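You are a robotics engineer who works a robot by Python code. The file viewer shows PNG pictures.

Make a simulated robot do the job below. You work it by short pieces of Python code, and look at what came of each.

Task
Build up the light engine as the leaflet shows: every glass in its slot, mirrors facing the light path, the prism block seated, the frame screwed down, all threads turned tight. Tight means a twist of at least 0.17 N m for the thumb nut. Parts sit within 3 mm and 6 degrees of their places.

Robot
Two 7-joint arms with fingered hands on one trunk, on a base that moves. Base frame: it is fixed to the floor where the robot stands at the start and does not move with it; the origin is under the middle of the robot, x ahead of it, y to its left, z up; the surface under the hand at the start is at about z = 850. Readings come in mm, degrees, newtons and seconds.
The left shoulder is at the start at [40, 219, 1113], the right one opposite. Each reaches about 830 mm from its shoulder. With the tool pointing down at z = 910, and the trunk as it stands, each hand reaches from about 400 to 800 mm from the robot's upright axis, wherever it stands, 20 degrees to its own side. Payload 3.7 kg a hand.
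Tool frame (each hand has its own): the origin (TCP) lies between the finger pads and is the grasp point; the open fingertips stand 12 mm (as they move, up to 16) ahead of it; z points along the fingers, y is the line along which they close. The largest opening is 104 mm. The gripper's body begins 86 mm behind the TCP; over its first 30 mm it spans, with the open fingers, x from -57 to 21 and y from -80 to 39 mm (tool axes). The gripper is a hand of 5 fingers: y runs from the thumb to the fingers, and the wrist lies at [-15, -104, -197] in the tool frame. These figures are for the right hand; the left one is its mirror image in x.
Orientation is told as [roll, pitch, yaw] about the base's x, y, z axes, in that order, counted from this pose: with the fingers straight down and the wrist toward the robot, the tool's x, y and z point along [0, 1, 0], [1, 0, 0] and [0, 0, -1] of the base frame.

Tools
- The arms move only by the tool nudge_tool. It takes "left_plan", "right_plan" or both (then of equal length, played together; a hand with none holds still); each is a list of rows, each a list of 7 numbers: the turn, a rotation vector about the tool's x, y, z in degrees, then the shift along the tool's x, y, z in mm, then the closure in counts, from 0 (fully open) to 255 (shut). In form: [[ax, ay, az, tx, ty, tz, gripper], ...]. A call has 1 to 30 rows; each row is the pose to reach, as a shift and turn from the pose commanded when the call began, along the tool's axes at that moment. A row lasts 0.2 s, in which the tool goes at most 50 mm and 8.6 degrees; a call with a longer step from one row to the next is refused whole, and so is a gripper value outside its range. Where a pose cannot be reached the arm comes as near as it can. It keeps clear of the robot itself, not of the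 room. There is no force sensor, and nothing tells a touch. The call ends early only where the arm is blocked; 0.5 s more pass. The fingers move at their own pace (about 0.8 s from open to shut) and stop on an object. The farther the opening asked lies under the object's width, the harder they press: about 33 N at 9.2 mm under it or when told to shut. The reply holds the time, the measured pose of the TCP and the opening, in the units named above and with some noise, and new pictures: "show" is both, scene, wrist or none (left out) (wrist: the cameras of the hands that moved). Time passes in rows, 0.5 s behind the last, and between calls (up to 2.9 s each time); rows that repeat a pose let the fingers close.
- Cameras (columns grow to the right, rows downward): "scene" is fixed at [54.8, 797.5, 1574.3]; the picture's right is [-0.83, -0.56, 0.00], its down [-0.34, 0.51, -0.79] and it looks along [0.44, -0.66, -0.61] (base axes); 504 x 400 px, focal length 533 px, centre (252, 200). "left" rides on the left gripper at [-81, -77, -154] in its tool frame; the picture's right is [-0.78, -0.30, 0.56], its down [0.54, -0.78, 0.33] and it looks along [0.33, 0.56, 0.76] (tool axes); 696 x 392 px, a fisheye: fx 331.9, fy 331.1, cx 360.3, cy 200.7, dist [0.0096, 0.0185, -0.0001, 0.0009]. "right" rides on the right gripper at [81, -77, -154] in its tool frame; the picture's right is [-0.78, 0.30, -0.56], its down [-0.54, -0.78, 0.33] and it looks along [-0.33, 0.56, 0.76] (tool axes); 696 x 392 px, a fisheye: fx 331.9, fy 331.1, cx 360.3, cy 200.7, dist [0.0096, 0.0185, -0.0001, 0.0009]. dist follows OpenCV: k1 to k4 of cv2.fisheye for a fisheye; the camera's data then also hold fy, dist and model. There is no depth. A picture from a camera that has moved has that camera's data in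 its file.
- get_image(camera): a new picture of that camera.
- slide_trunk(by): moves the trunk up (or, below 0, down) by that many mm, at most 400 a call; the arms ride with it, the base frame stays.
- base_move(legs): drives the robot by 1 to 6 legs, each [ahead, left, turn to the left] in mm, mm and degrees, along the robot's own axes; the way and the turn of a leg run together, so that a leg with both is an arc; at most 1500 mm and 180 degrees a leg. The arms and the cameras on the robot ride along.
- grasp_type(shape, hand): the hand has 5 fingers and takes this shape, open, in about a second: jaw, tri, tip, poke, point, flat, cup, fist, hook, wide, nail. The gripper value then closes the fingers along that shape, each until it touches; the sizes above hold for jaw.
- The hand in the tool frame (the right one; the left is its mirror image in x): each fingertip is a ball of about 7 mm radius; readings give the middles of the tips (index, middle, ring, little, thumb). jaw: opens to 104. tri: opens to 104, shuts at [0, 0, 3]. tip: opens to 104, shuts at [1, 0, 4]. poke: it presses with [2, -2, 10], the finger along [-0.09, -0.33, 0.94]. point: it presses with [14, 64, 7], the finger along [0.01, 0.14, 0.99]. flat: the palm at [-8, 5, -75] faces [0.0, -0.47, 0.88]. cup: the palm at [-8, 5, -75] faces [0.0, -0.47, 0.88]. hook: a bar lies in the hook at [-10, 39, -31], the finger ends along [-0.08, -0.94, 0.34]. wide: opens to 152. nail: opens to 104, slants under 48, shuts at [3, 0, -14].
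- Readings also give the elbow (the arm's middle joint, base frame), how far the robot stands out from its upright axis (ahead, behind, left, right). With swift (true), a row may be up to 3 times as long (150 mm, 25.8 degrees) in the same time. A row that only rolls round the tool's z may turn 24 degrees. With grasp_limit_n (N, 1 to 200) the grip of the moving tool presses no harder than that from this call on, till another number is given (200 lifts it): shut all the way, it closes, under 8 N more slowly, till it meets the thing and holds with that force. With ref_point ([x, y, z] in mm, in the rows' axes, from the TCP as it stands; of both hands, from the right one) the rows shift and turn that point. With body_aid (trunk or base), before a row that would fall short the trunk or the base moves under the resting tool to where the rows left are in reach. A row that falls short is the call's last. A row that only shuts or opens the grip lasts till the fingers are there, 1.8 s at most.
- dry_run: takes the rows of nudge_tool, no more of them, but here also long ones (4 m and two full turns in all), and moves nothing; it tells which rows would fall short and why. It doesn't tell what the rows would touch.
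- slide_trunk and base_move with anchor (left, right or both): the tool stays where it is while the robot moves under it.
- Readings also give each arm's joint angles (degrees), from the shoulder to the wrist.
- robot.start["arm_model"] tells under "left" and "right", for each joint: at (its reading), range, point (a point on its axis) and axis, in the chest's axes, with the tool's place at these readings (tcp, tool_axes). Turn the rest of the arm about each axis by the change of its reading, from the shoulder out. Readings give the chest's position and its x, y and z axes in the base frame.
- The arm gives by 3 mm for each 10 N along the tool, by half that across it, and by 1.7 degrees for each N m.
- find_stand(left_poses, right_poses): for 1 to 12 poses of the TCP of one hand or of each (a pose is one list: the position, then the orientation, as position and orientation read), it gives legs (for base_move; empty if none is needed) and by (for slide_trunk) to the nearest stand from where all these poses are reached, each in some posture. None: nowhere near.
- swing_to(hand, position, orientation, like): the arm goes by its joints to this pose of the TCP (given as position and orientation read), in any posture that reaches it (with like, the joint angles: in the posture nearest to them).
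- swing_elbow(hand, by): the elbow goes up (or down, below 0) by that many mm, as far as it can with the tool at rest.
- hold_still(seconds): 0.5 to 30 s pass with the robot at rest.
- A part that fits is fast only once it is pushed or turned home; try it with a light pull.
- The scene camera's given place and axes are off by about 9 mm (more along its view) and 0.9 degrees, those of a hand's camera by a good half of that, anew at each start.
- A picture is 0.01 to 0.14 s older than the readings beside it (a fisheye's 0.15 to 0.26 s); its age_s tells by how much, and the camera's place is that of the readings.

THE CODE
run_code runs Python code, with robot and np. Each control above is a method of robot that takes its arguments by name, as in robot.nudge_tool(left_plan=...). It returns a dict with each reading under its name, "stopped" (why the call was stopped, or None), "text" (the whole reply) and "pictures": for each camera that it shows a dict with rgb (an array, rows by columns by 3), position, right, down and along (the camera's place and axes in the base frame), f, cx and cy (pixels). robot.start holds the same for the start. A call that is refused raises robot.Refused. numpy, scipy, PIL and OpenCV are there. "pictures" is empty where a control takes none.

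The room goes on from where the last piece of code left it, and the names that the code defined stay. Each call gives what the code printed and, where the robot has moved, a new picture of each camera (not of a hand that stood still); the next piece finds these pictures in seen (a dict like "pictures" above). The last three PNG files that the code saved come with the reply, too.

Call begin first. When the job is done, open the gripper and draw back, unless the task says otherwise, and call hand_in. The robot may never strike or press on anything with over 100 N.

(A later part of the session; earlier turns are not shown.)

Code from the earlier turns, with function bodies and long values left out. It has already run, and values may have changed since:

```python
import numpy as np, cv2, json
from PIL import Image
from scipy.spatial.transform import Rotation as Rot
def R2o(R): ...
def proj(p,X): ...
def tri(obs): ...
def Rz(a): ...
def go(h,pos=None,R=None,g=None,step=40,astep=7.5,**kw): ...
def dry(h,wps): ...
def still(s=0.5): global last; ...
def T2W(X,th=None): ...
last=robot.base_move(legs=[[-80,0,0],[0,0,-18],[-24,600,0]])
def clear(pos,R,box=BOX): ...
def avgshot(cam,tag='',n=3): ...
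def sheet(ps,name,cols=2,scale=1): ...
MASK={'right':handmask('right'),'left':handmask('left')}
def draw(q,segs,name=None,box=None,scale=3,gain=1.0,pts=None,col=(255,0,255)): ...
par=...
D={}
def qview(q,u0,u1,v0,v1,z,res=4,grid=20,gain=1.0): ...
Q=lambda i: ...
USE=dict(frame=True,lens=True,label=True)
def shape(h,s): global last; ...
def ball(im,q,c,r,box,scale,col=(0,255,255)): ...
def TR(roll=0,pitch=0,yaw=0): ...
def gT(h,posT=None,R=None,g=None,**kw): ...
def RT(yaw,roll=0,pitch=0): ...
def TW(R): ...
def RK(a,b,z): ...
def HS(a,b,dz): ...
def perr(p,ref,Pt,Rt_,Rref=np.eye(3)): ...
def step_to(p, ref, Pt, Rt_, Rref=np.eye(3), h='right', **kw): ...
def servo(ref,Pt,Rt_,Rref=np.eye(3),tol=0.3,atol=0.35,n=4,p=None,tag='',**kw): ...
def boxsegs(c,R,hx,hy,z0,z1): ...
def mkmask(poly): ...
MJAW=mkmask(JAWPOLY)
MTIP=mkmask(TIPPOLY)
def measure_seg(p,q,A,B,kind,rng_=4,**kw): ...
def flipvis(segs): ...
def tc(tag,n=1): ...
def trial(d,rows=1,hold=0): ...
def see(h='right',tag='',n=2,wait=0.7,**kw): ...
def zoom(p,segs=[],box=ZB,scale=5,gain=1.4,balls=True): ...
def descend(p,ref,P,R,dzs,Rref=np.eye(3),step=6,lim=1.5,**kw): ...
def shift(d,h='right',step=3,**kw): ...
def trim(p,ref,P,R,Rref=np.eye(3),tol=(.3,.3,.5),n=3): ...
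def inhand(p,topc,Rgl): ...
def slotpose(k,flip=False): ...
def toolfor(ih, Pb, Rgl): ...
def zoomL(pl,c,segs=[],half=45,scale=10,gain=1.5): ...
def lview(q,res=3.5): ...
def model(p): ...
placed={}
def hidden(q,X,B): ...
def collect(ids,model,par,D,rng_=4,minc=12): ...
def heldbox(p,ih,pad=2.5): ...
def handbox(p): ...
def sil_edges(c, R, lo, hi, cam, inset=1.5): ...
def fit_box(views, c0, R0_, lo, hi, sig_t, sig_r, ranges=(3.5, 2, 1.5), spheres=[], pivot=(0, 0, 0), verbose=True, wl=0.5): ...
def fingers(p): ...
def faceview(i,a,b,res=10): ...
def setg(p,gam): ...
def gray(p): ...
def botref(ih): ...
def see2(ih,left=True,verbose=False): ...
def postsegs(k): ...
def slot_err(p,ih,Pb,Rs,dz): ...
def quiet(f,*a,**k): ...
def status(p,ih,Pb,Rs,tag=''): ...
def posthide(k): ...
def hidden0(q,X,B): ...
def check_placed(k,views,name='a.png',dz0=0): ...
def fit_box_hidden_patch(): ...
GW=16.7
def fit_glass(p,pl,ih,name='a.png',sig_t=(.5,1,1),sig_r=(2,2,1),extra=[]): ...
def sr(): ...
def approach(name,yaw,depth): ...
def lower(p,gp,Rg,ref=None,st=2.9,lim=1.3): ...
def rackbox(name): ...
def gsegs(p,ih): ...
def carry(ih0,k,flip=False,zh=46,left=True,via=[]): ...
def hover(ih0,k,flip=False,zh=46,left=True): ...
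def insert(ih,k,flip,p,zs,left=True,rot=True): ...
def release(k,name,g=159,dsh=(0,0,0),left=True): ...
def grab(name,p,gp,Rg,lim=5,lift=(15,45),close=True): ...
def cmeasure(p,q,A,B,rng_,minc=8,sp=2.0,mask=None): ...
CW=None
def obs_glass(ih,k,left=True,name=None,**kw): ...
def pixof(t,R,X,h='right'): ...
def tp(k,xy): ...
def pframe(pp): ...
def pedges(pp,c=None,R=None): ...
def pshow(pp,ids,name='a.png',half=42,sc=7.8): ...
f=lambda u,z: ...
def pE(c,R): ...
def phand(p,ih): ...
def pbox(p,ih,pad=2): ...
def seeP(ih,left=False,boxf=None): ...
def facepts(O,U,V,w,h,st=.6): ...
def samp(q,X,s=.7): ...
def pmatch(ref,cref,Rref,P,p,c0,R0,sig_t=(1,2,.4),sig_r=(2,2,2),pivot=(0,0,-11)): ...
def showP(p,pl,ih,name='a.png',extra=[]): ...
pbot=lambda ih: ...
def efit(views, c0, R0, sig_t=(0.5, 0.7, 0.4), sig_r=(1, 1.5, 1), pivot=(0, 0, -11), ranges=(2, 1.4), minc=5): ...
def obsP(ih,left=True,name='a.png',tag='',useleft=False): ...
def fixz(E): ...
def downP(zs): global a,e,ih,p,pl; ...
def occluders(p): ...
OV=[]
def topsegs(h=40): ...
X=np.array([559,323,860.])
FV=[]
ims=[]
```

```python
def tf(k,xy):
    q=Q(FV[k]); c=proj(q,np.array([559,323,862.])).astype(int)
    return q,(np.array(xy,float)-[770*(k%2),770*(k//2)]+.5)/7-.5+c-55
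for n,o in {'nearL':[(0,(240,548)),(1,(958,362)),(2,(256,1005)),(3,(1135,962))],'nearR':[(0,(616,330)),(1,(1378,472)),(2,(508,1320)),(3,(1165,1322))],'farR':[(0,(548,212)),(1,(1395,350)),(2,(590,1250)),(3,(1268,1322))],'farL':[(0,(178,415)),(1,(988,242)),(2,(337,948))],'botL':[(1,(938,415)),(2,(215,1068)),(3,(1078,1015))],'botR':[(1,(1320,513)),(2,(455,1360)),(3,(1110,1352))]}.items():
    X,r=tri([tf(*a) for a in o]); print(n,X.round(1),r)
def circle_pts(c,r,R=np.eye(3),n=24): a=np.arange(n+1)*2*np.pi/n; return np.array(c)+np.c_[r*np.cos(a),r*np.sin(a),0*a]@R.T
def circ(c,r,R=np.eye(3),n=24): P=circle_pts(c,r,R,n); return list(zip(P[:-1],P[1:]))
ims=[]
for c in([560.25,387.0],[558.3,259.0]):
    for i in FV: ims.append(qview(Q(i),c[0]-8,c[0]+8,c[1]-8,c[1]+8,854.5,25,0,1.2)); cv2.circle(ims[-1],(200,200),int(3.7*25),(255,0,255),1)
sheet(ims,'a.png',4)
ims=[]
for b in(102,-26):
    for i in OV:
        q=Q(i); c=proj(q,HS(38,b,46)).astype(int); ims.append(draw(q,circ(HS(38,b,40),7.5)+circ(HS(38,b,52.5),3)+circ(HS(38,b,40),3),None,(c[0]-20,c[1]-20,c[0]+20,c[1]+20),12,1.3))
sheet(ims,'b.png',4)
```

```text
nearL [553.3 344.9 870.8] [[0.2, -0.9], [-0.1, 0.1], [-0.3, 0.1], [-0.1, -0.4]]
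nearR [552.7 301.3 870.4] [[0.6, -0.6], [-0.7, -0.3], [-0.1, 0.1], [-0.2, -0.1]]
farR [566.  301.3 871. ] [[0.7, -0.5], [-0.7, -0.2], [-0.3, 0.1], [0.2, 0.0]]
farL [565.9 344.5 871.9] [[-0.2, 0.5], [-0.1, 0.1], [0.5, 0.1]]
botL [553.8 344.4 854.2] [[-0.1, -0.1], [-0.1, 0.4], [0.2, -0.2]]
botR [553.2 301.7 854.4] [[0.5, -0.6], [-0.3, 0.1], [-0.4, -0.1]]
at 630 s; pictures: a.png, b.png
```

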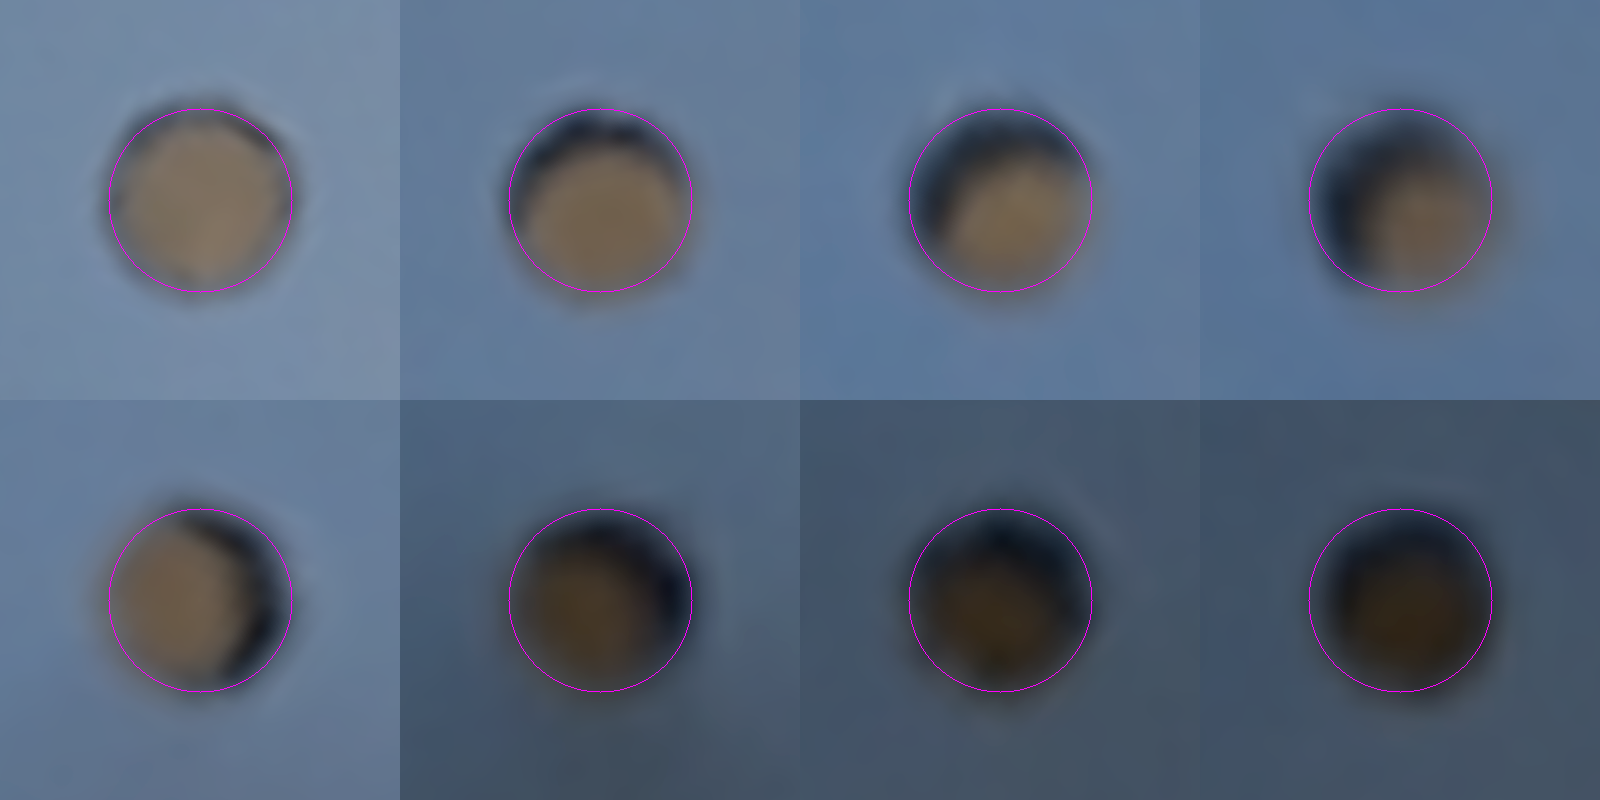

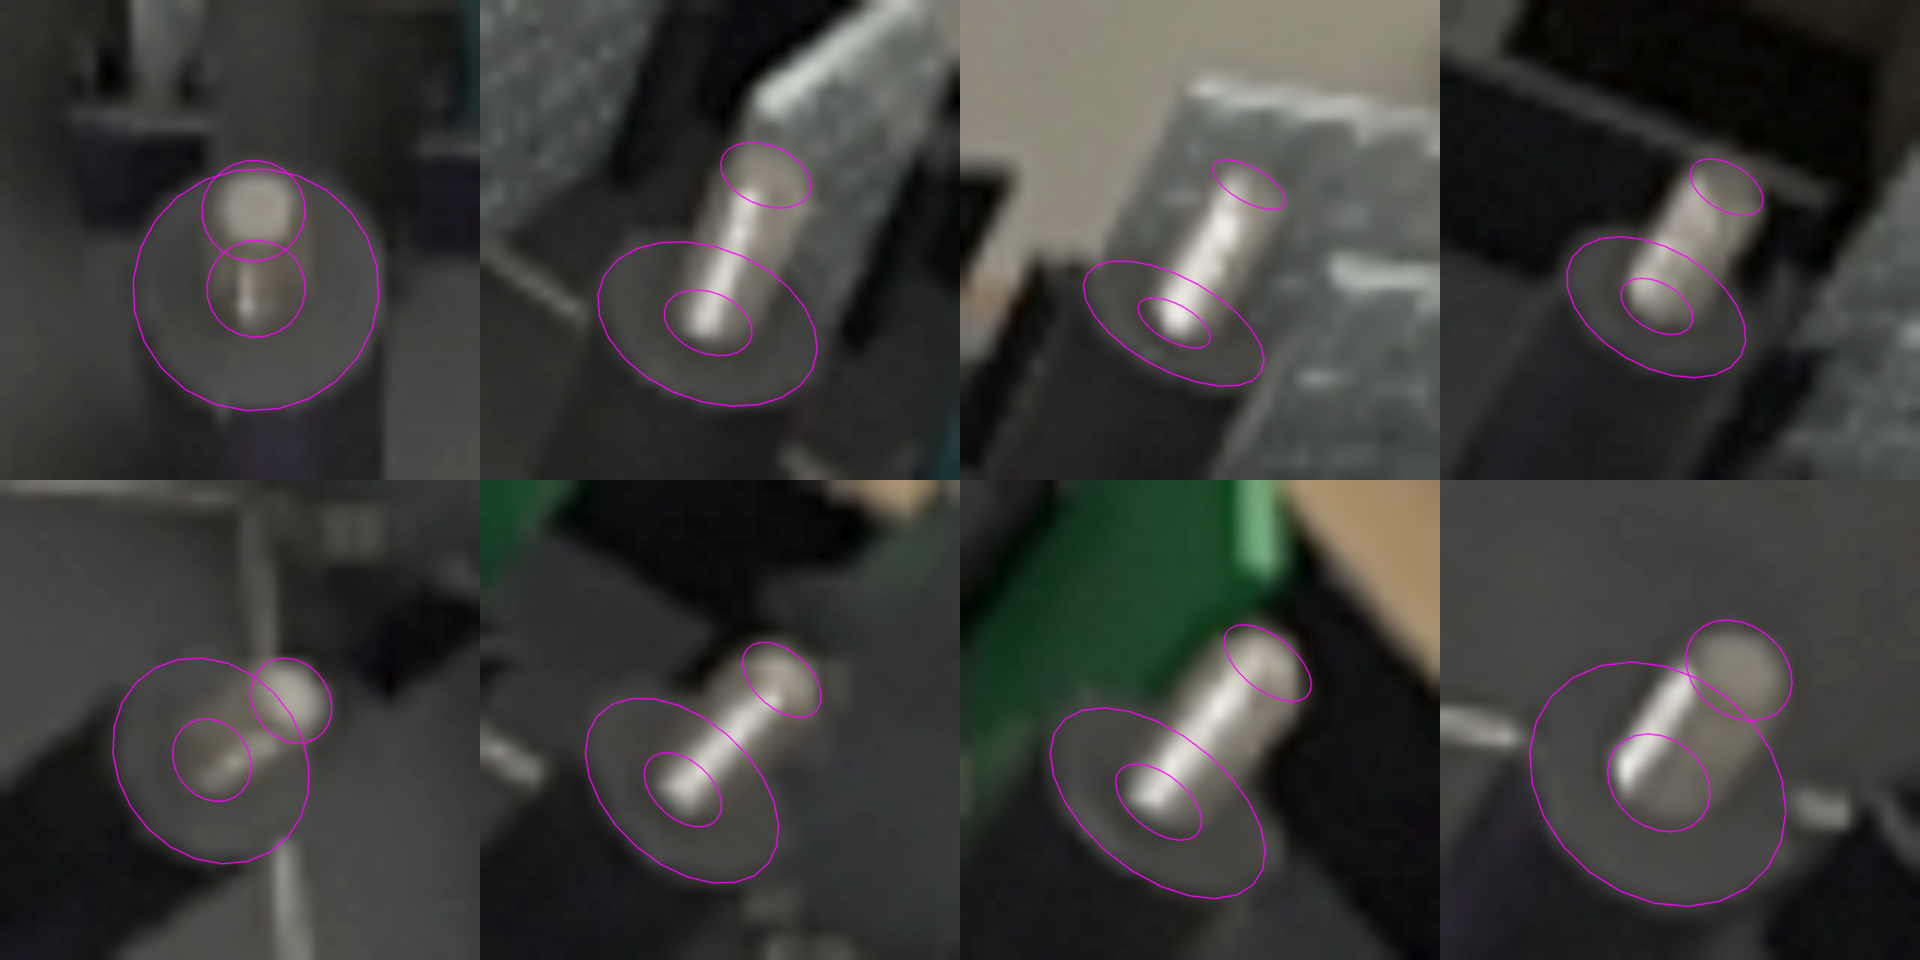

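```python
cF=np.array([559.28,323.0,854.5]); RF=Rz(-0.87); print(par['fu'],par['fv'],par['fyaw'])
gT('right',np.array([520,323,945.]),TR(0,0,-0.87),step=20,astep=6); print(last['right_joint angles'])
shape('right','tri')
go('right',g=175,verbose=False); still(.8); print(last['right_opening'],last['right_fingertips'])
gT('right',np.array([559,324,905.]),TR(0,0,-0.87),step=12); still(.7)
p=avgshot('right','',2)
im=p['rgb'].copy(); print(MJAW.dtype,MJAW.shape,MJAW[10,348],MJAW[300,600])
for M,col in((MJAW,(255,0,255)),(MTIP,(0,255,255))):
    cs,_=cv2.findContours(M.astype(np.uint8),cv2.RETR_LIST,cv2.CHAIN_APPROX_SIMPLE); cv2.drawContours(im,cs,-1,col,1)
Image.fromarray(im).resize((1392,784),Image.BICUBIC).save('a.png')
```

```text
559.32685444845 322.9806503014506 -0.8797283334138308
right t 633.1 pos [597.1 140.3 945.4] ori [-0.1, -0.4, -19.4] open 39.2 err [ 1.3 -0.1  0.4] [-0.2 -0.3  0.1]
[92.4, 43.4, -107.6, 83.5, 61.7, -49.1, 56.7]
tri 95.2 [[8.2, 58.5, 3.4], [-10.0, 55.1, 3.6], [-25.0, -6.9, -56.1], [-35.8, -8.9, -62.1], [0.1, -58.9, 1.3]]
33.5 [[8.8, 24.0, 3.9], [-10.0, 23.1, 3.9], [-25.0, -6.9, -56.1], [-35.9, -9.3, -61.7], [-0.8, -23.4, 2.4]]
right t 638.6 pos [632.8 129.4 906.1] ori [0.0, 0.0, -19.3] open 33.5 err [-0.3  0.5  1.1] [ 0.  -0.   0.2]
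uint8 (392, 696) 1 0
at 639 s; pictures: scene, right, a.png
```

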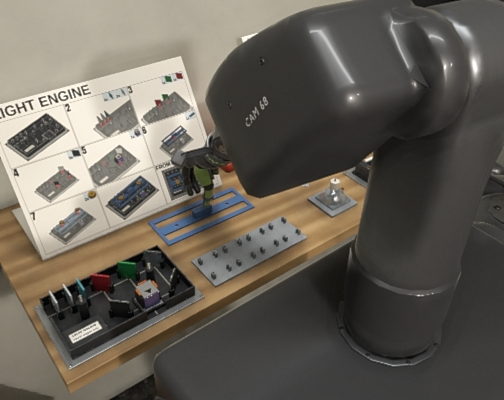

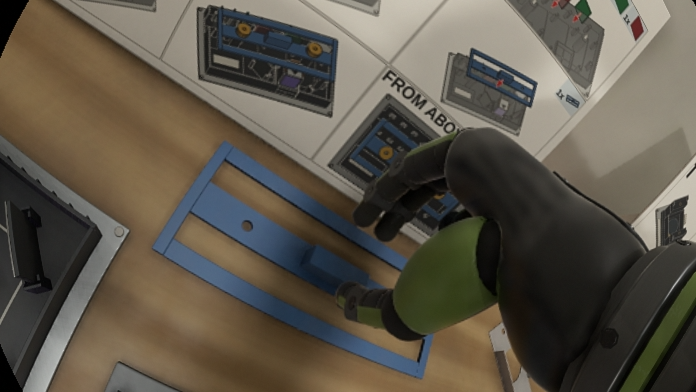

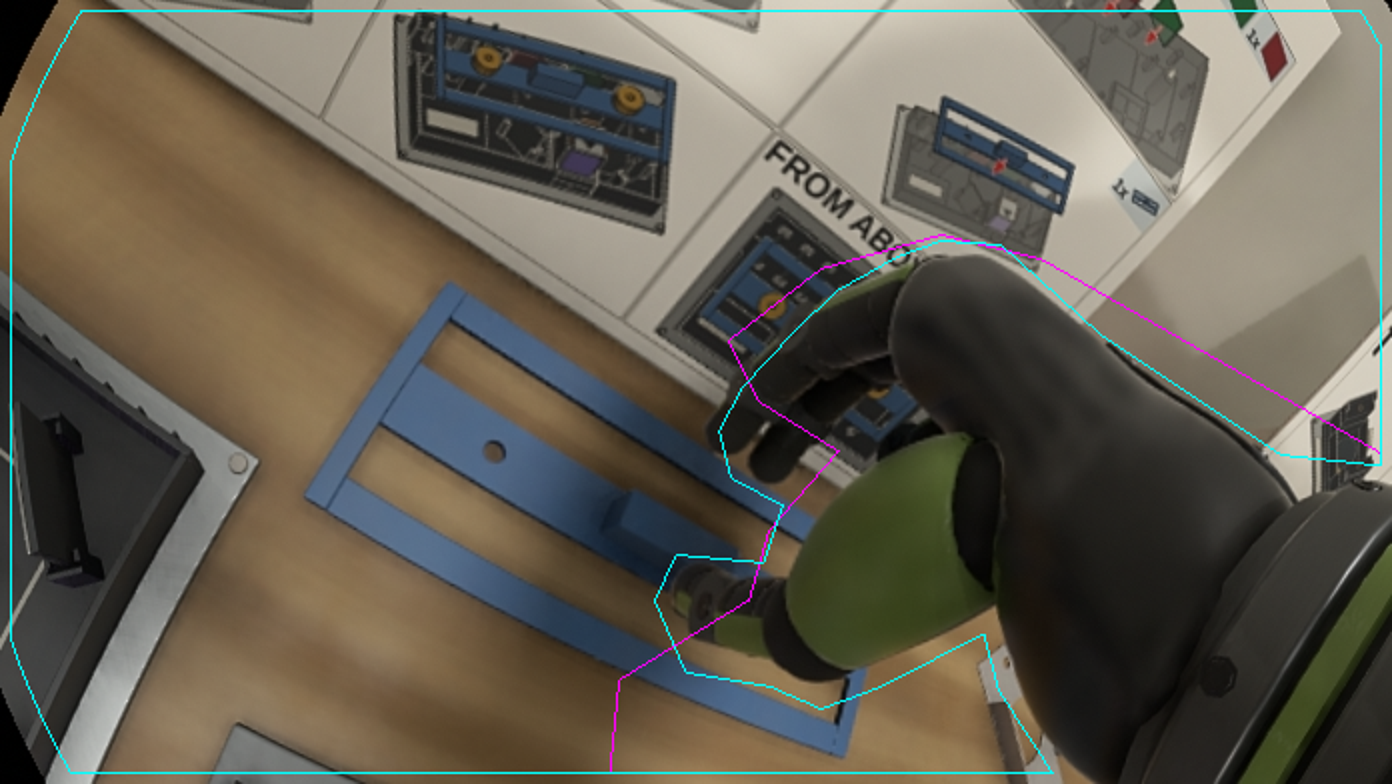

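```python
MTRI=MTIP.copy(); cv2.fillPoly(MTRI,[np.array([(345,205),(375,165),(430,130),(430,300),(330,290),(335,240)],np.int32)],0); MASK['right']=MTRI
GT=np.array([-.5,0,3.3]); gp=np.array([559.3,323,865.]); Rg=RT(-0.87)
p=sr(); step_to(p,GT,gp+[0,0,19],Rg,step=8); p=sr(); print(perr(p,GT,gp,Rg))
p=lower(p,gp,Rg,ref=GT); print(p['tips'])
A=lambda *a:np.array(a,float)
FEd=[(A(43.8,-20,0),A(43.8,104,0)),(A(11.9,30,0),A(11.9,97,0)),(A(-32.4,-97,0),A(-32.4,97,0)),(A(-41,107.8,0),A(41,107.8,0)),(A(-43.8,-104,-3.2),A(-43.8,104,-3.2)),(A(-11.9,20,-3.2),A(-11.9,97,-3.2)),(A(32.4,20,-3.2),A(32.4,97,-3.2)),(A(-42,-107.8,0),A(-28,-107.8,0))]
FEd+=circ(A(0,64,0),3.85,n=6)
def fall(c,R): return [(c+R@a,c+R@b) for a,b in boxsegs(A(0,0,0),np.eye(3),43.8,107.8,0,0)[:4]+boxsegs(A(22.15,0,0),np.eye(3),10.25,99.8,0,0)[:4]+boxsegs(A(-22.15,0,0),np.eye(3),10.25,99.8,0,0)[:4]+circ(A(0,64,0),3.85)+circ(A(0,-64,0),3.85)+boxsegs(A(0,0,0),np.eye(3),6.7,22,0,16.5)]
q=Q(p['id']); im=draw(q,fall(cF,RF),None,(110,110,450,392),4.5,1.2); t,R=p['true']
for k in(0,1,4): ball(im,q,t+R@np.array(p['tips'][k]),7,(110,110,450,392),4.5)
Image.fromarray(im).save('a.png')
```

```text
(array([ 0.54020757, -0.19470914, 19.30454242]), array([-0.0770186 ,  0.10341406,  0.15692999]))
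 lower 391 [ 0.61 -0.09 13.27] [-0.02  0.14  0.16]
 lower 392 [0.47 0.33 7.58] [-0.14  0.07  0.15]
 lower 393 [0.43 0.69 2.13] [-0.24  0.01  0.13]
 lower 394 [-0.21 -0.02 -0.05] [-0.21  0.02  0.13]
[[8.8, 24.0, 3.9], [-10.0, 23.1, 3.9], [-25.0, -6.9, -56.1], [-35.9, -9.3, -61.7], [-0.8, -23.4, 2.4]]
at 648 s; pictures: scene, right, a.png
```

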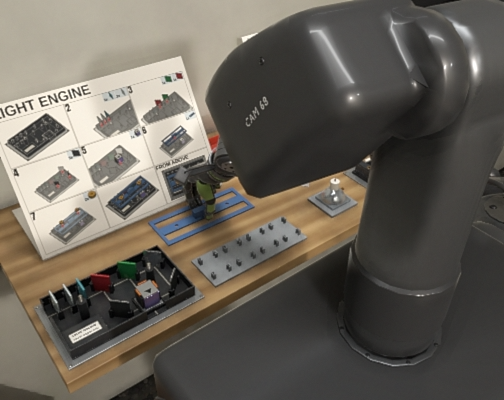

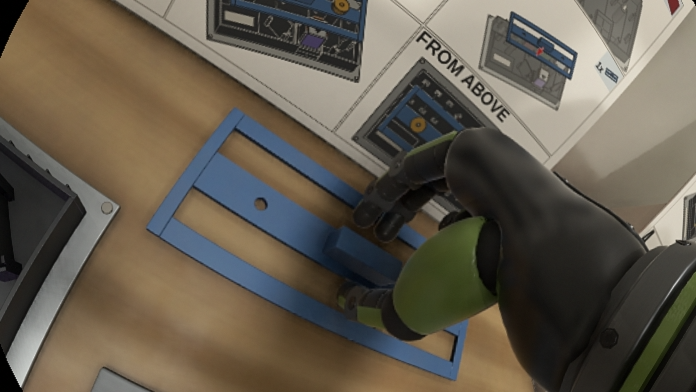

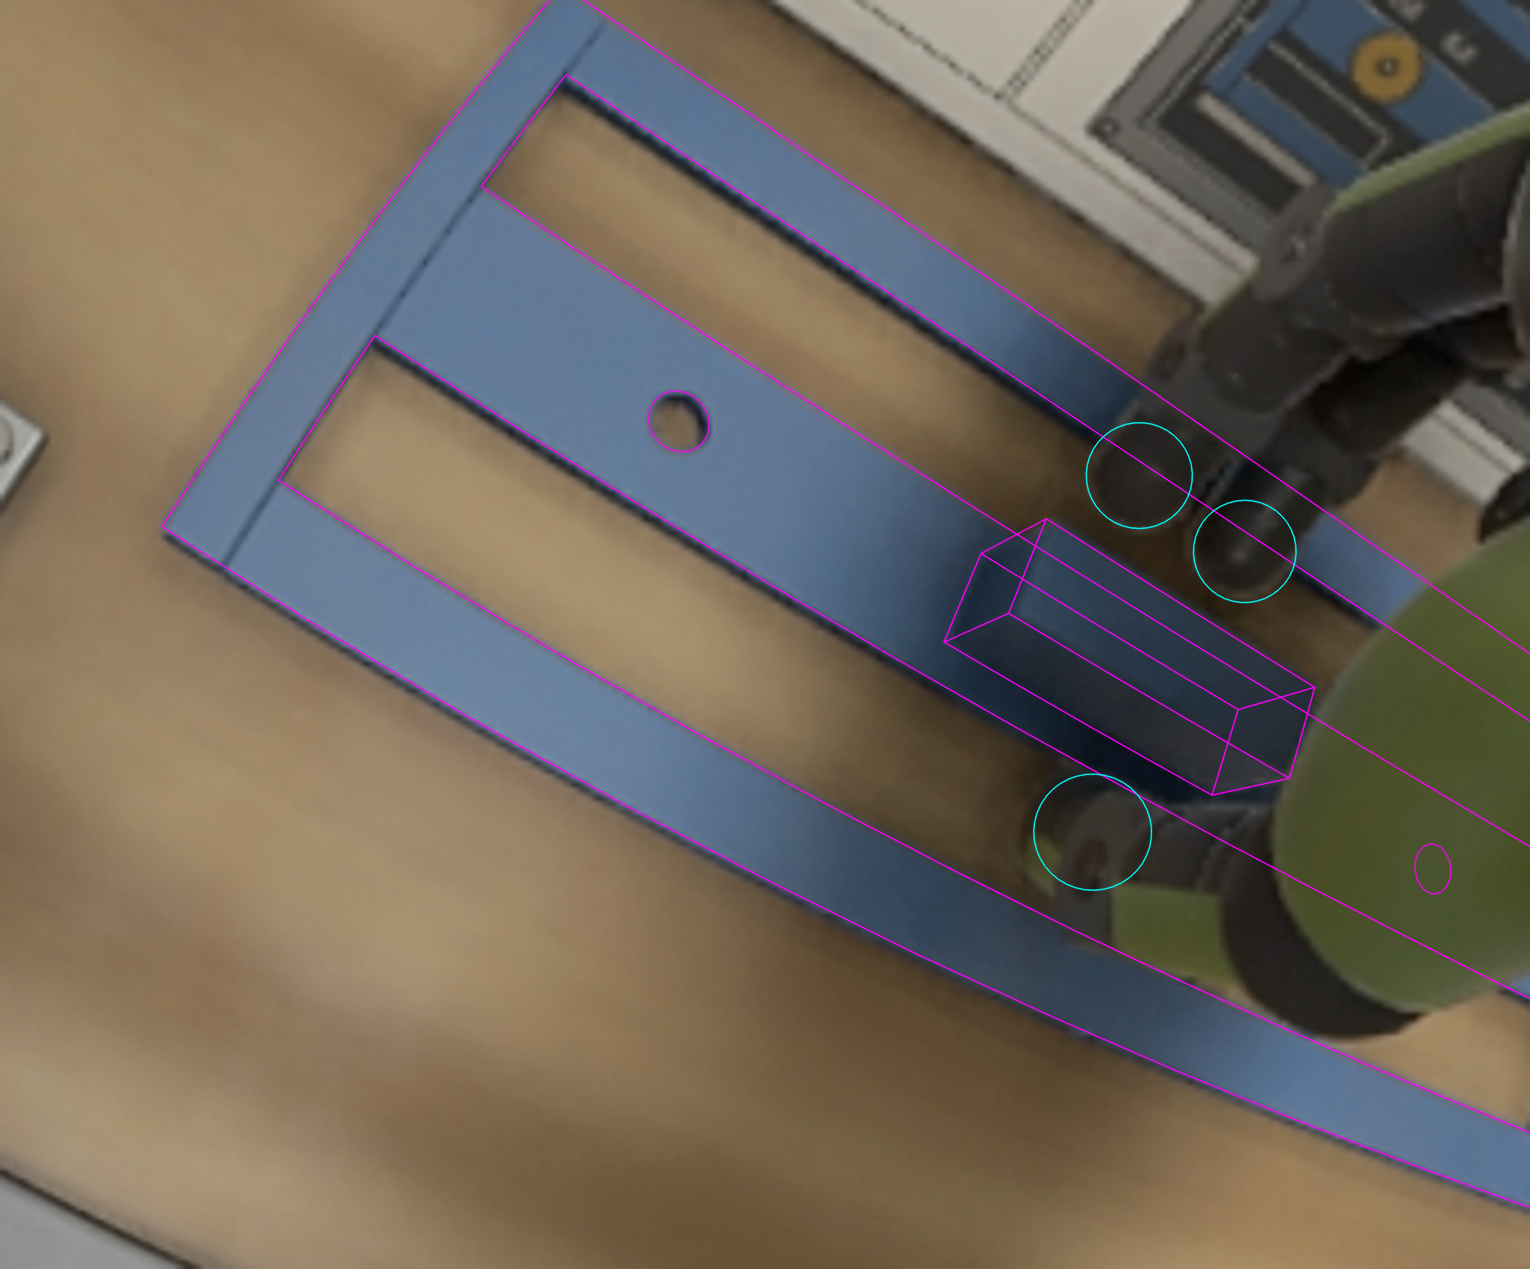

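```python
FEd=[(A(43.8,28,0),A(43.8,104,0)),(A(32.4,30,0),A(32.4,97,0)),(A(11.9,32,0),A(11.9,97,0)),(A(-11.9,25,0),A(-11.9,97,0)),(A(-32.4,20,0),A(-32.4,97,0)),(A(-43.8,-104,0),A(-43.8,104,0)),(A(-41,107.8,0),A(41,107.8,0)),(A(14,99.8,0),A(30,99.8,0)),(A(-14,99.8,0),A(-30,99.8,0)),(A(-42,-107.8,0),A(-20,-107.8,0)),(A(-32.4,-97,0),A(-32.4,-70,0)),(A(-30,-99.8,0),A(-19,-99.8,0))]
FEd+=circ(A(0,64,0),3.85,n=6)
def ffit(views,c,R,ranges=(2.5,1.5),**kw):
    global CW
    CW=(-1,0,1)
    try: return efit(views,c,R,pivot=(0,0,10),ranges=ranges,minc=6,**kw)
    finally: CW=None
p0=p; cb,Rb,_=ffit([(p,FEd,1)],cF,RF,sig_t=(1,1,.5),sig_r=(1,1,1))
USE['frame']=False
go('right',g=255,grasp_limit_n=15,verbose=False)
def fbox(p,ih): c,R=phand(p,ih); return [(c+R@[0,0,-1.5],R,np.array([46,110,3.5])),(c+R@[0,0,8],R,np.array([9,24,10.]))]
ihf0=inhand(p,cF,RF)
p,_=seeP(ihf0,False,fbox); print(p['open'],p['tips'],D[p['id']].round(2))
c,R,_=ffit([(p,FEd,1)],cF,RF,ranges=(5,2.5,1.5),sig_t=(2,1,.5),sig_r=(1,1,2)); ihf=inhand(p,c,R)
for k in range(3): shift([0,0,3])
p,_=seeP(ihf,False,fbox); print(p['open'],p['tips'],D[p['id']].round(2))
c,R,pts=ffit([(p,FEd,1)],*phand(p,ihf),ranges=(6,3,1.5),sig_t=(1,1,.5),sig_r=(3,3,2)); ihf=inhand(p,c,R); print(c,np.degrees(Rot.from_matrix(R).as_rotvec()),ihf[0])
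draw(Q(p['id']),fall(c,R),'a.png',(110,80,490,392),4,1.2,pts[p['id']]);
```

```text
efit rot [-0.1  -0.67  0.  ] t [-0.82 -0.03  0.56] sd [0.13 0.18 0.04 0.03 0.07 0.11] [(0, 0.0), (2, -0.6), (3, 0.7), (4, -1.4), (5, -0.0), (6, 0.0), (7, -0.0), (8, 0.0), (9, -0.1), (10, -1.1), (11, 0.3), (12, 0.2), (13, 0.2), (14, 0.5), (15, 0.4), (16, 0.0), (17, 1.2)]
8.9 [[8.4, 11.0, 3.6], [-9.1, 11.4, 4.1], [-25.0, -6.3, -62.1], [-36.2, -6.4, -67.7], [-0.2, -12.9, 3.0]] [-0.11 -0.01 -0.09  1.46 -0.1   0.64]
efit rot [-0.22 -0.75 -0.92] t [-1.06 -0.16  0.6 ] sd [0.13 0.18 0.04 0.03 0.08 0.11] [(0, 0.0), (2, -0.6), (3, 0.8), (4, -1.4), (5, -0.0), (6, 0.0), (7, -0.0), (8, 0.0), (9, -0.0), (10, -1.1), (11, 0.2), (12, 0.7), (13, 0.1), (14, 0.3), (15, 0.4), (16, 0.4), (17, 1.1)]
8.9 [[8.4, 11.0, 3.6], [-9.1, 11.4, 4.1], [-24.9, -3.6, -65.9], [-37.7, -6.5, -71.3], [-0.2, -12.9, 3.0]] [-0.11  0.14 -0.14  0.65  0.9   0.37]
efit rot [ 0.44  1.29 -0.46] t [-0.01 -0.09  0.11] sd [0.13 0.17 0.04 0.04 0.07 0.11] [(0, -0.1), (1, 0.6), (2, -0.6), (3, 0.2), (4, -1.4), (5, -0.0), (6, 0.0), (7, -0.0), (8, 0.0), (9, 0.0), (10, -1.1), (11, 0.0), (12, 1.0), (13, 0.3), (14, 0.4), (15, 0.8), (16, 0.8)]
[557.80247981 321.86377318 864.14345882] [ 0.26610186  0.57607174 -2.28266638] [-0.69162464 -1.02648553 12.94315562]
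at 653 s; pictures: scene, right, a.png
```

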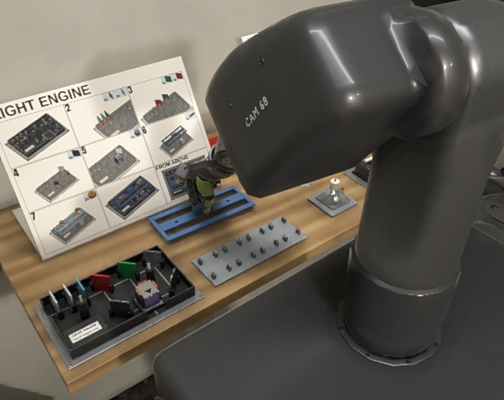

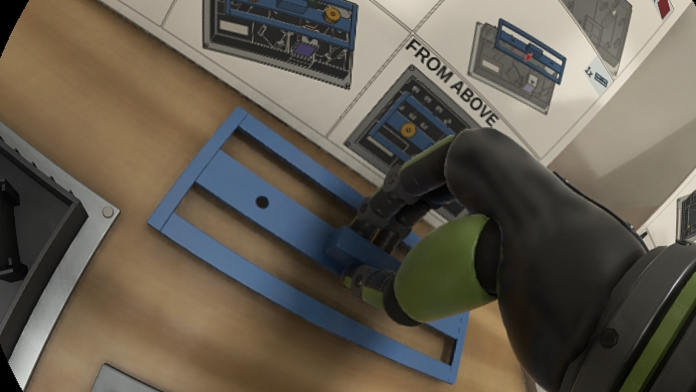

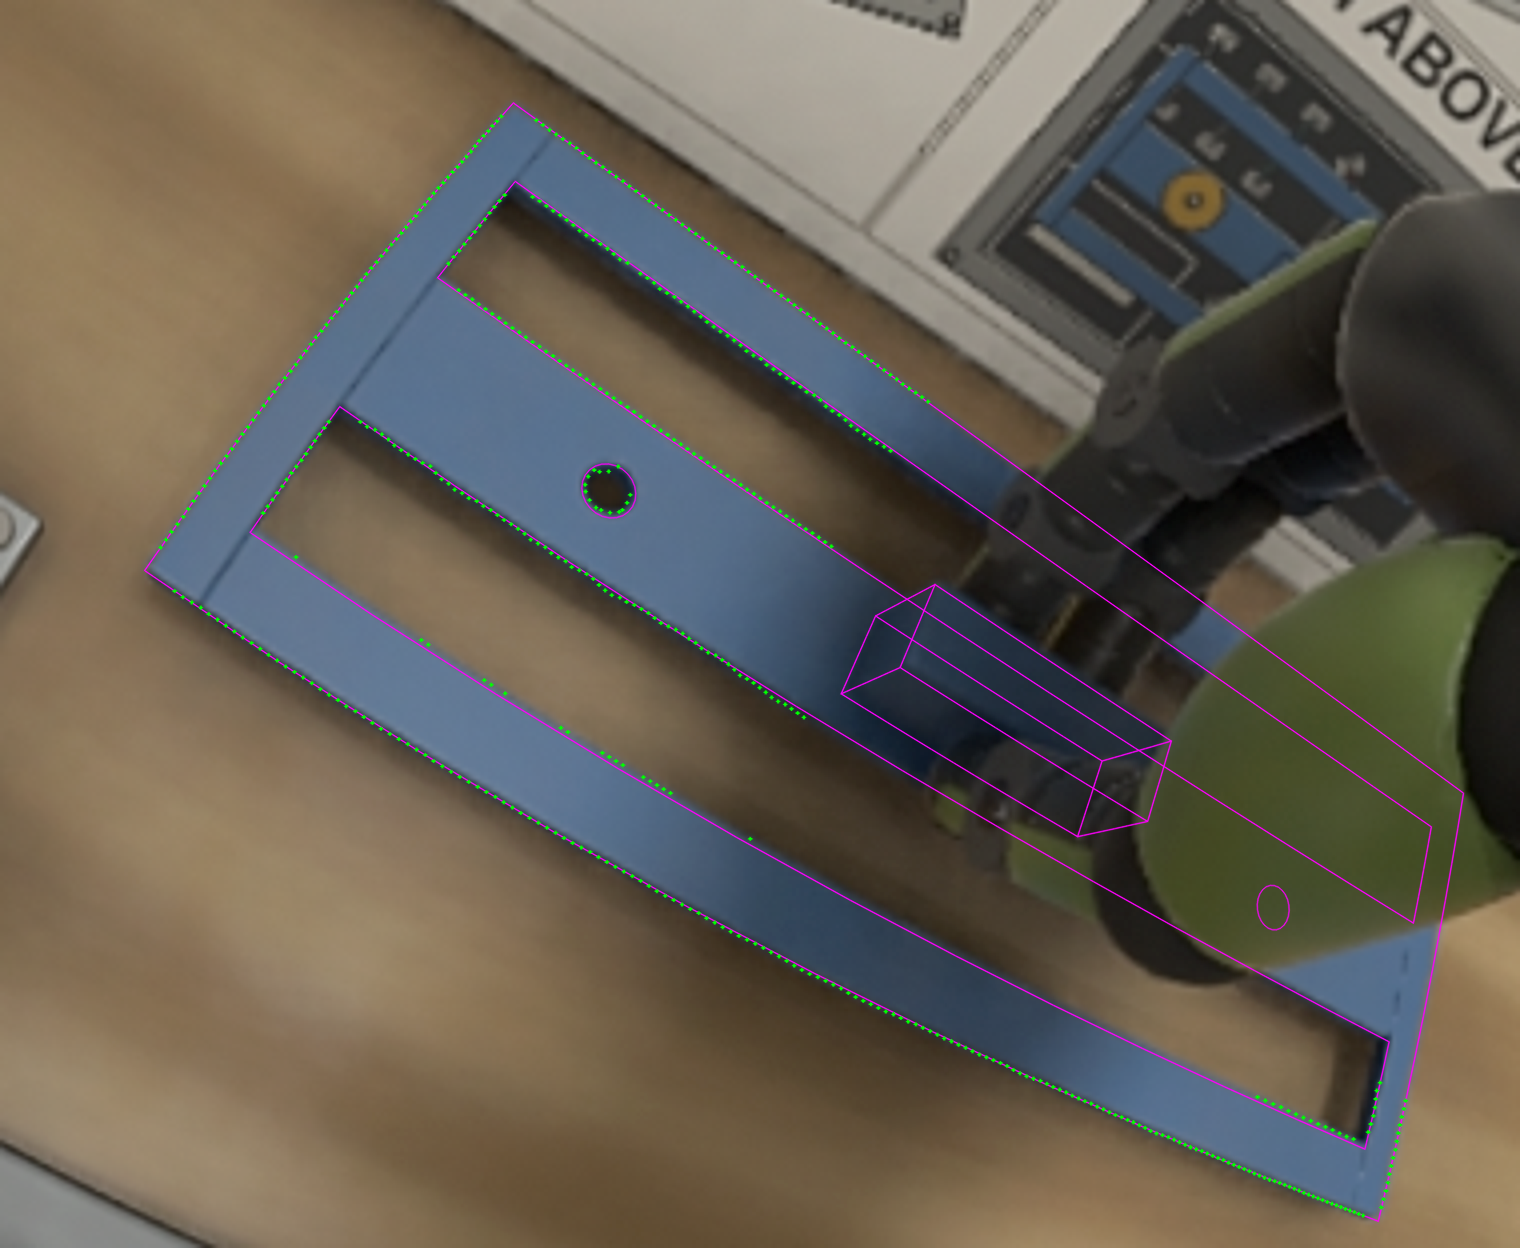

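```python
FCW=(0,0,1)
def ffit(views,c,R,ranges=(2.5,1.5),**kw):
    global CW
    CW=FCW
    try: return efit(views,c,R,pivot=(0,0,10),ranges=ranges,minc=6,**kw)
    finally: CW=None
for FCW in[(0,0,1),(-.3,0,1),(-.5,0,1)]:
    print(FCW); ffit([(p0,FEd,1)],cF,RF,sig_t=(1,1,.5),sig_r=(1,1,1)); c1,R1,_=ffit([(p,FEd,1)],c,R,sig_t=(1,1,.5),sig_r=(1,1,1)); print(inhand(p,c1,R1)[0],np.degrees(Rot.from_matrix(R1).as_rotvec()))
```

```text
(0, 0, 1)
efit rot [-0.13  0.04  0.04] t [-0.28 -0.4   0.48] sd [0.12 0.16 0.04 0.04 0.07 0.11] [(0, -0.1), (1, 0.5), (2, -0.3), (3, 0.0), (4, 0.2), (5, -0.1), (6, -0.0), (7, 1.4), (9, -0.5), (10, 0.7), (11, 0.5), (12, -0.6), (13, -1.1), (14, -0.9), (15, -0.3), (16, -0.0), (17, -0.1)]
efit rot [-0.17  0.46 -0.03] t [ 0.44 -0.08  0.02] sd [0.11 0.15 0.04 0.04 0.08 0.11] [(0, -0.0), (1, 0.6), (2, -0.2), (3, 0.0), (4, -0.1), (5, 0.1), (6, -0.2), (7, 0.7), (8, -1.0), (9, -0.2), (10, -0.4), (11, 0.5), (12, -0.4), (13, -0.7), (14, -0.4), (15, 0.1), (16, 0.2), (17, -0.1)]
[-0.81424779 -0.67030902 12.92406115] [ 0.10023025  1.03638123 -2.31324217]
(-0.3, 0, 1)
efit rot [-0.09  0.    0.01] t [-0.27 -0.23  0.37] sd [0.11 0.16 0.04 0.03 0.07 0.1 ] [(0, -0.1), (1, 0.6), (2, -0.2), (3, 0.0), (4, -0.0), (5, -0.0), (6, -0.1), (7, 1.1), (8, -1.2), (9, -0.3), (10, 0.2), (11, 0.1), (12, -0.5), (13, -0.7), (14, -0.6), (15, -0.3), (16, -0.3), (17, -0.2)]
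efit rot [-0.07  0.43 -0.03] t [ 0.46 -0.02 -0.15] sd [0.11 0.15 0.04 0.04 0.07 0.1 ] [(0, -0.1), (1, 0.6), (2, -0.2), (3, -0.0), (4, -0.2), (5, 0.1), (6, -0.1), (7, 0.5), (8, -0.8), (9, -0.0), (10, -0.5), (11, 0.1), (12, -0.4), (13, -0.5), (14, -0.3), (15, 0.1), (16, 0.1), (17, -0.1)]
[-0.73574517 -0.64217104 13.09655931] [ 0.20418269  1.00955226 -2.31547662]
(-0.5, 0, 1)
efit rot [-0.09 -0.01 -0.  ] t [-0.28 -0.11  0.34] sd [0.11 0.16 0.04 0.03 0.07 0.1 ] [(0, -0.1), (1, 0.6), (2, -0.2), (3, 0.1), (4, -0.2), (5, 0.1), (6, -0.1), (7, 0.8), (8, -0.9), (9, -0.1), (10, -0.2), (11, 0.0), (12, -0.4), (13, -0.4), (14, -0.4), (15, -0.3), (16, -0.5), (17, -0.2)]
efit rot [-0.03  0.44 -0.04] t [ 0.42  0.01 -0.15] sd [0.11 0.15 0.04 0.04 0.07 0.1 ] [(0, -0.1), (1, 0.6), (2, -0.2), (3, 0.1), (4, -0.4), (5, 0.1), (6, -0.1), (7, 0.4), (8, -0.6), (9, 0.0), (10, -0.7), (11, 0.0), (12, -0.3), (13, -0.3), (14, -0.2), (15, 0.1), (16, 0.1), (17, -0.2)]
[-0.69910504 -0.68030647 13.09454964] [ 0.2435986   1.01455325 -2.32344464]
at 653 s; pictures: none, as the robot has not moved
```

```python
FCW=(-.4,0,1); FB=A(.25,.15,-.35)
RsF=Rz(par['hyaw']); PF=HS(38,38,43.3)   # top surface centre when it rests on the pillars
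def obsF(ih,left=True,name='a.png',tag='',ranges=(3,1.5)):
    p,pl=seeP(ih,left,fbox); c,R=phand(p,ih); c,R,pts=ffit([(p,FEd,1)],c-R@FB,R,ranges=ranges,sig_t=(1,1,.5),sig_r=(2,2,2)); c=c+R@FB; ih2=inhand(p,c,R)
    e,a=perr(p,ih2[0],PF,RsF,ih2[1]); hl=c+R@[0,64,0]-(PF+RsF@[0,64,0]); hr=c+R@[0,-64,0]-(PF+RsF@[0,-64,0])
    print(tag,p['id'],'e',e.round(2),'ang',a.round(2),'holeL',hl.round(2),'holeR',hr.round(2),'in hand',ih2[0].round(2),np.degrees(Rot.from_matrix(ih2[1]@ihf0[1].T).as_rotvec()).round(2))
    ex=circ(HS(38,102,52.5),2.5)+circ(HS(38,-26,52.5),2.5)
    ims=[draw(Q(p['id']),fall(c,R)+ex,None,(130,90,480,392),2.85,1.4,pts[p['id']])]
    if pl:
        q=Q(pl['id']); cc=proj(q,c+[0,30,0]).astype(int); ims.append(draw(q,fall(c,R)+ex,None,(cc[0]-110,cc[1]-95,cc[0]+110,cc[1]+95),4.5,1.4))
    sheet(ims,name,len(ims)); return p,pl,ih2,e,a
c,R,_=ffit([(p,FEd,1)],c,R,sig_t=(1,1,.5),sig_r=(1,1,1)); ihf=inhand(p,c+R@FB,R)
shift([-10,0,80],step=12)
R=RsF@ihf[1].T; t=PF+[0,0,42]-R@ihf[0]; print(t,R2o(R))
tx=dry('right',[(T2W(t),TW(R)),(T2W(t-[0,0,45]),TW(R))]); print(tx[:40])
if tx.startswith('every'):
    gT('right',t,TW(R),step=16,astep=5); print(last['right_joint angles'])
    p,pl,ih,e,a=obsF(ihf,True,'a.png','high',(6,3,1.5))
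```

```text
efit rot [-0.05  0.44 -0.04] t [ 0.44 -0.01 -0.14] sd [0.11 0.15 0.04 0.04 0.07 0.1 ] [(0, -0.1), (1, 0.6), (2, -0.2), (3, 0.1), (4, -0.3), (5, 0.1), (6, -0.1), (7, 0.5), (8, -0.7), (9, 0.0), (10, -0.5), (11, 0.1), (12, -0.3), (13, -0.4), (14, -0.3), (15, 0.1), (16, 0.1), (17, -0.1)]
[439.47336322 576.46875372 957.23301746] [-0.467986   -0.99711729  1.61867794]
every row is in reach
right fingertips a
right t 659.0 pos [601.1 408.  956.9] ori [-0.6, -1.0, -16.8] open 8.6 err [ 0.8  1.7 -0.3] [-0.1  0.   0.2]
[88.1, 15.3, -100.5, 91.8, 48.8, -73.3, 85.6]
efit rot [0.37 0.24 0.62] t [-0.13 -0.18  0.02] sd [0.12 0.17 0.05 0.05 0.07 0.12] [(0, -0.2), (1, 0.6), (2, -0.3), (3, 0.1), (4, -0.6), (5, 0.4), (6, -0.1), (7, -0.1), (8, 0.0), (9, 0.2), (10, 0.3), (11, 0.1), (12, 0.2), (13, -0.3), (14, -0.2), (15, 0.0), (16, -0.2), (17, -0.0)]
high 397 e [ 1.41  3.27 42.2 ] ang [0.08 0.11 0.6 ] holeL [ 0.75  3.27 42.29] holeR [ 2.08  3.27 42.11] in hand [-0.68 -0.59 13.42] [1.26 0.62 0.82]
at 660 s; pictures: scene, right, a.png
```

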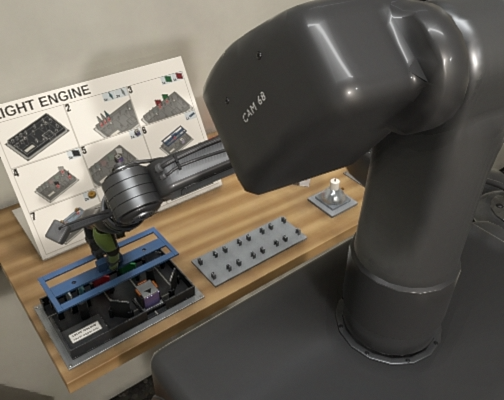

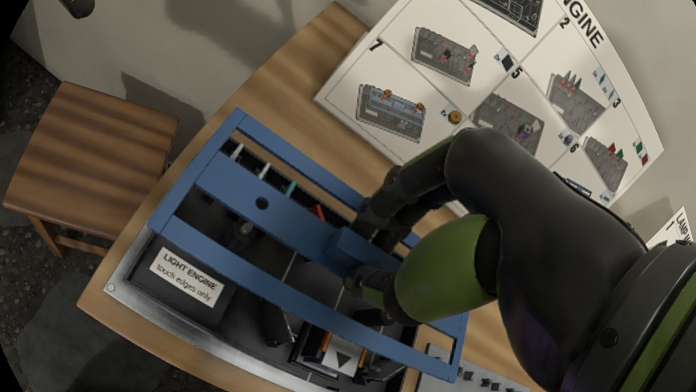

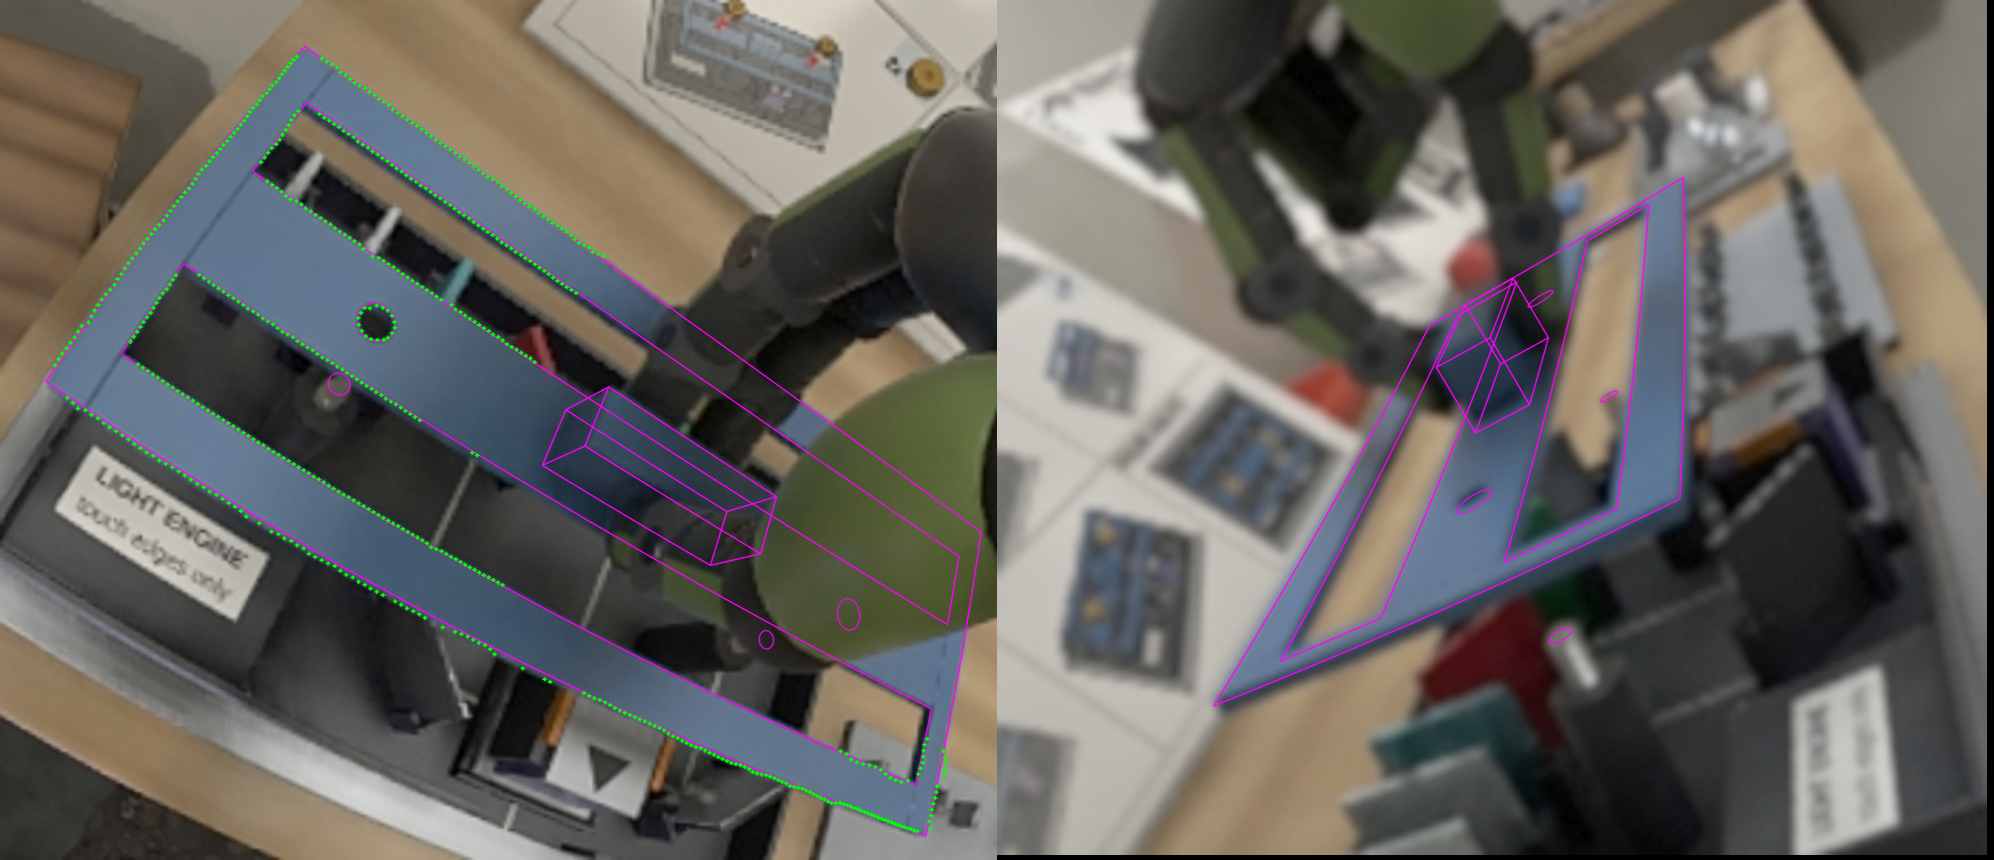

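```python
step_to(p,ih[0],PF+[0,0,18],RsF,ih[1],step=6)
p,pl,ih,e,a=obsF(ih,False,'a.png','low')
if np.abs(a).max()>0.4:
    step_to(p,ih[0],PF+[0,0,18],RsF,ih[1],step=6); p,pl,ih,e,a=obsF(ih,False,'a.png','low')
def downF(zs,left=False):
    global p,pl,ih,e,a
    for z in zs:
        d=-e*np.array([.8,.8,0])*(1 if e[2]>10 else .5); d[2]=z-e[2]; n=int(np.ceil(max(abs(d[2]),.01)/2.9))
        for j in range(n): shift(d/n)
        p,pl,ih,e,a=obsF(ih,left and z==zs[-1],'a.png','z%g'%z)
        if np.abs(a).max()>1.3 or e[2]>z+1.3: print('HALT'); return False
    return True
downF([15.5,13.7],True)
```

```text
efit rot [-0.43 -0.07 -0.13] t [0.01 0.12 0.23] sd [0.12 0.16 0.04 0.05 0.07 0.11] [(0, -0.1), (1, 0.5), (2, -0.2), (3, 0.2), (4, -0.4), (5, 0.4), (6, 0.0), (7, -0.0), (8, -0.1), (9, -0.1), (10, -0.4), (11, 1.1), (12, 0.2), (13, -0.4), (14, -0.2), (15, -0.2), (16, -0.2), (17, -0.0)]
low 399 e [-0.21 -1.43 19.78] ang [-0.38  0.16 -0.08] holeL [-0.13 -1.43 19.35] holeR [-0.3  -1.43 20.21] in hand [-0.65 -0.56 13.19] [1.19 0.19 0.95]
efit rot [ 0.19 -0.27  0.02] t [ 0.07 -0.02 -0.48] sd [0.12 0.16 0.05 0.05 0.07 0.13] [(0, -0.1), (1, 0.5), (2, -0.2), (3, 0.2), (4, -0.4), (5, 0.3), (6, -0.0), (7, -0.0), (8, -0.2), (9, 1.3), (10, -0.7), (11, 0.1), (12, 0.2), (13, -0.5), (14, -0.6), (15, -0.6), (16, -0.3), (17, -0.1)]
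z15.5 400 e [ 0.7  -0.28 13.61] ang [-0.18 -0.13 -0.04] holeL [ 0.74 -0.28 13.42] holeR [ 0.66 -0.28 13.81] in hand [-0.64 -0.45 13.67] [0.91 0.38 0.94]
efit rot [ 0.02 -0.07 -0.01] t [ 0.01 -0.02 -0.11] sd [0.12 0.16 0.04 0.05 0.07 0.13] [(0, -0.1), (1, 0.5), (2, -0.2), (3, 0.2), (4, -0.4), (5, 0.3), (6, -0.1), (7, 0.0), (8, -0.3), (9, 1.2), (10, -0.7), (11, -0.1), (12, 0.2), (13, -0.4), (14, -0.6), (15, -0.6), (16, -0.2), (17, -0.2)]
z13.7 401 e [ 0.47 -0.08 13.74] ang [-0.16 -0.2  -0.07] holeL [ 0.55 -0.08 13.56] holeR [ 0.39 -0.08 13.93] in hand [-0.66 -0.42 13.79] [0.84 0.39 0.95]
at 665 s; pictures: scene, right, a.png
```

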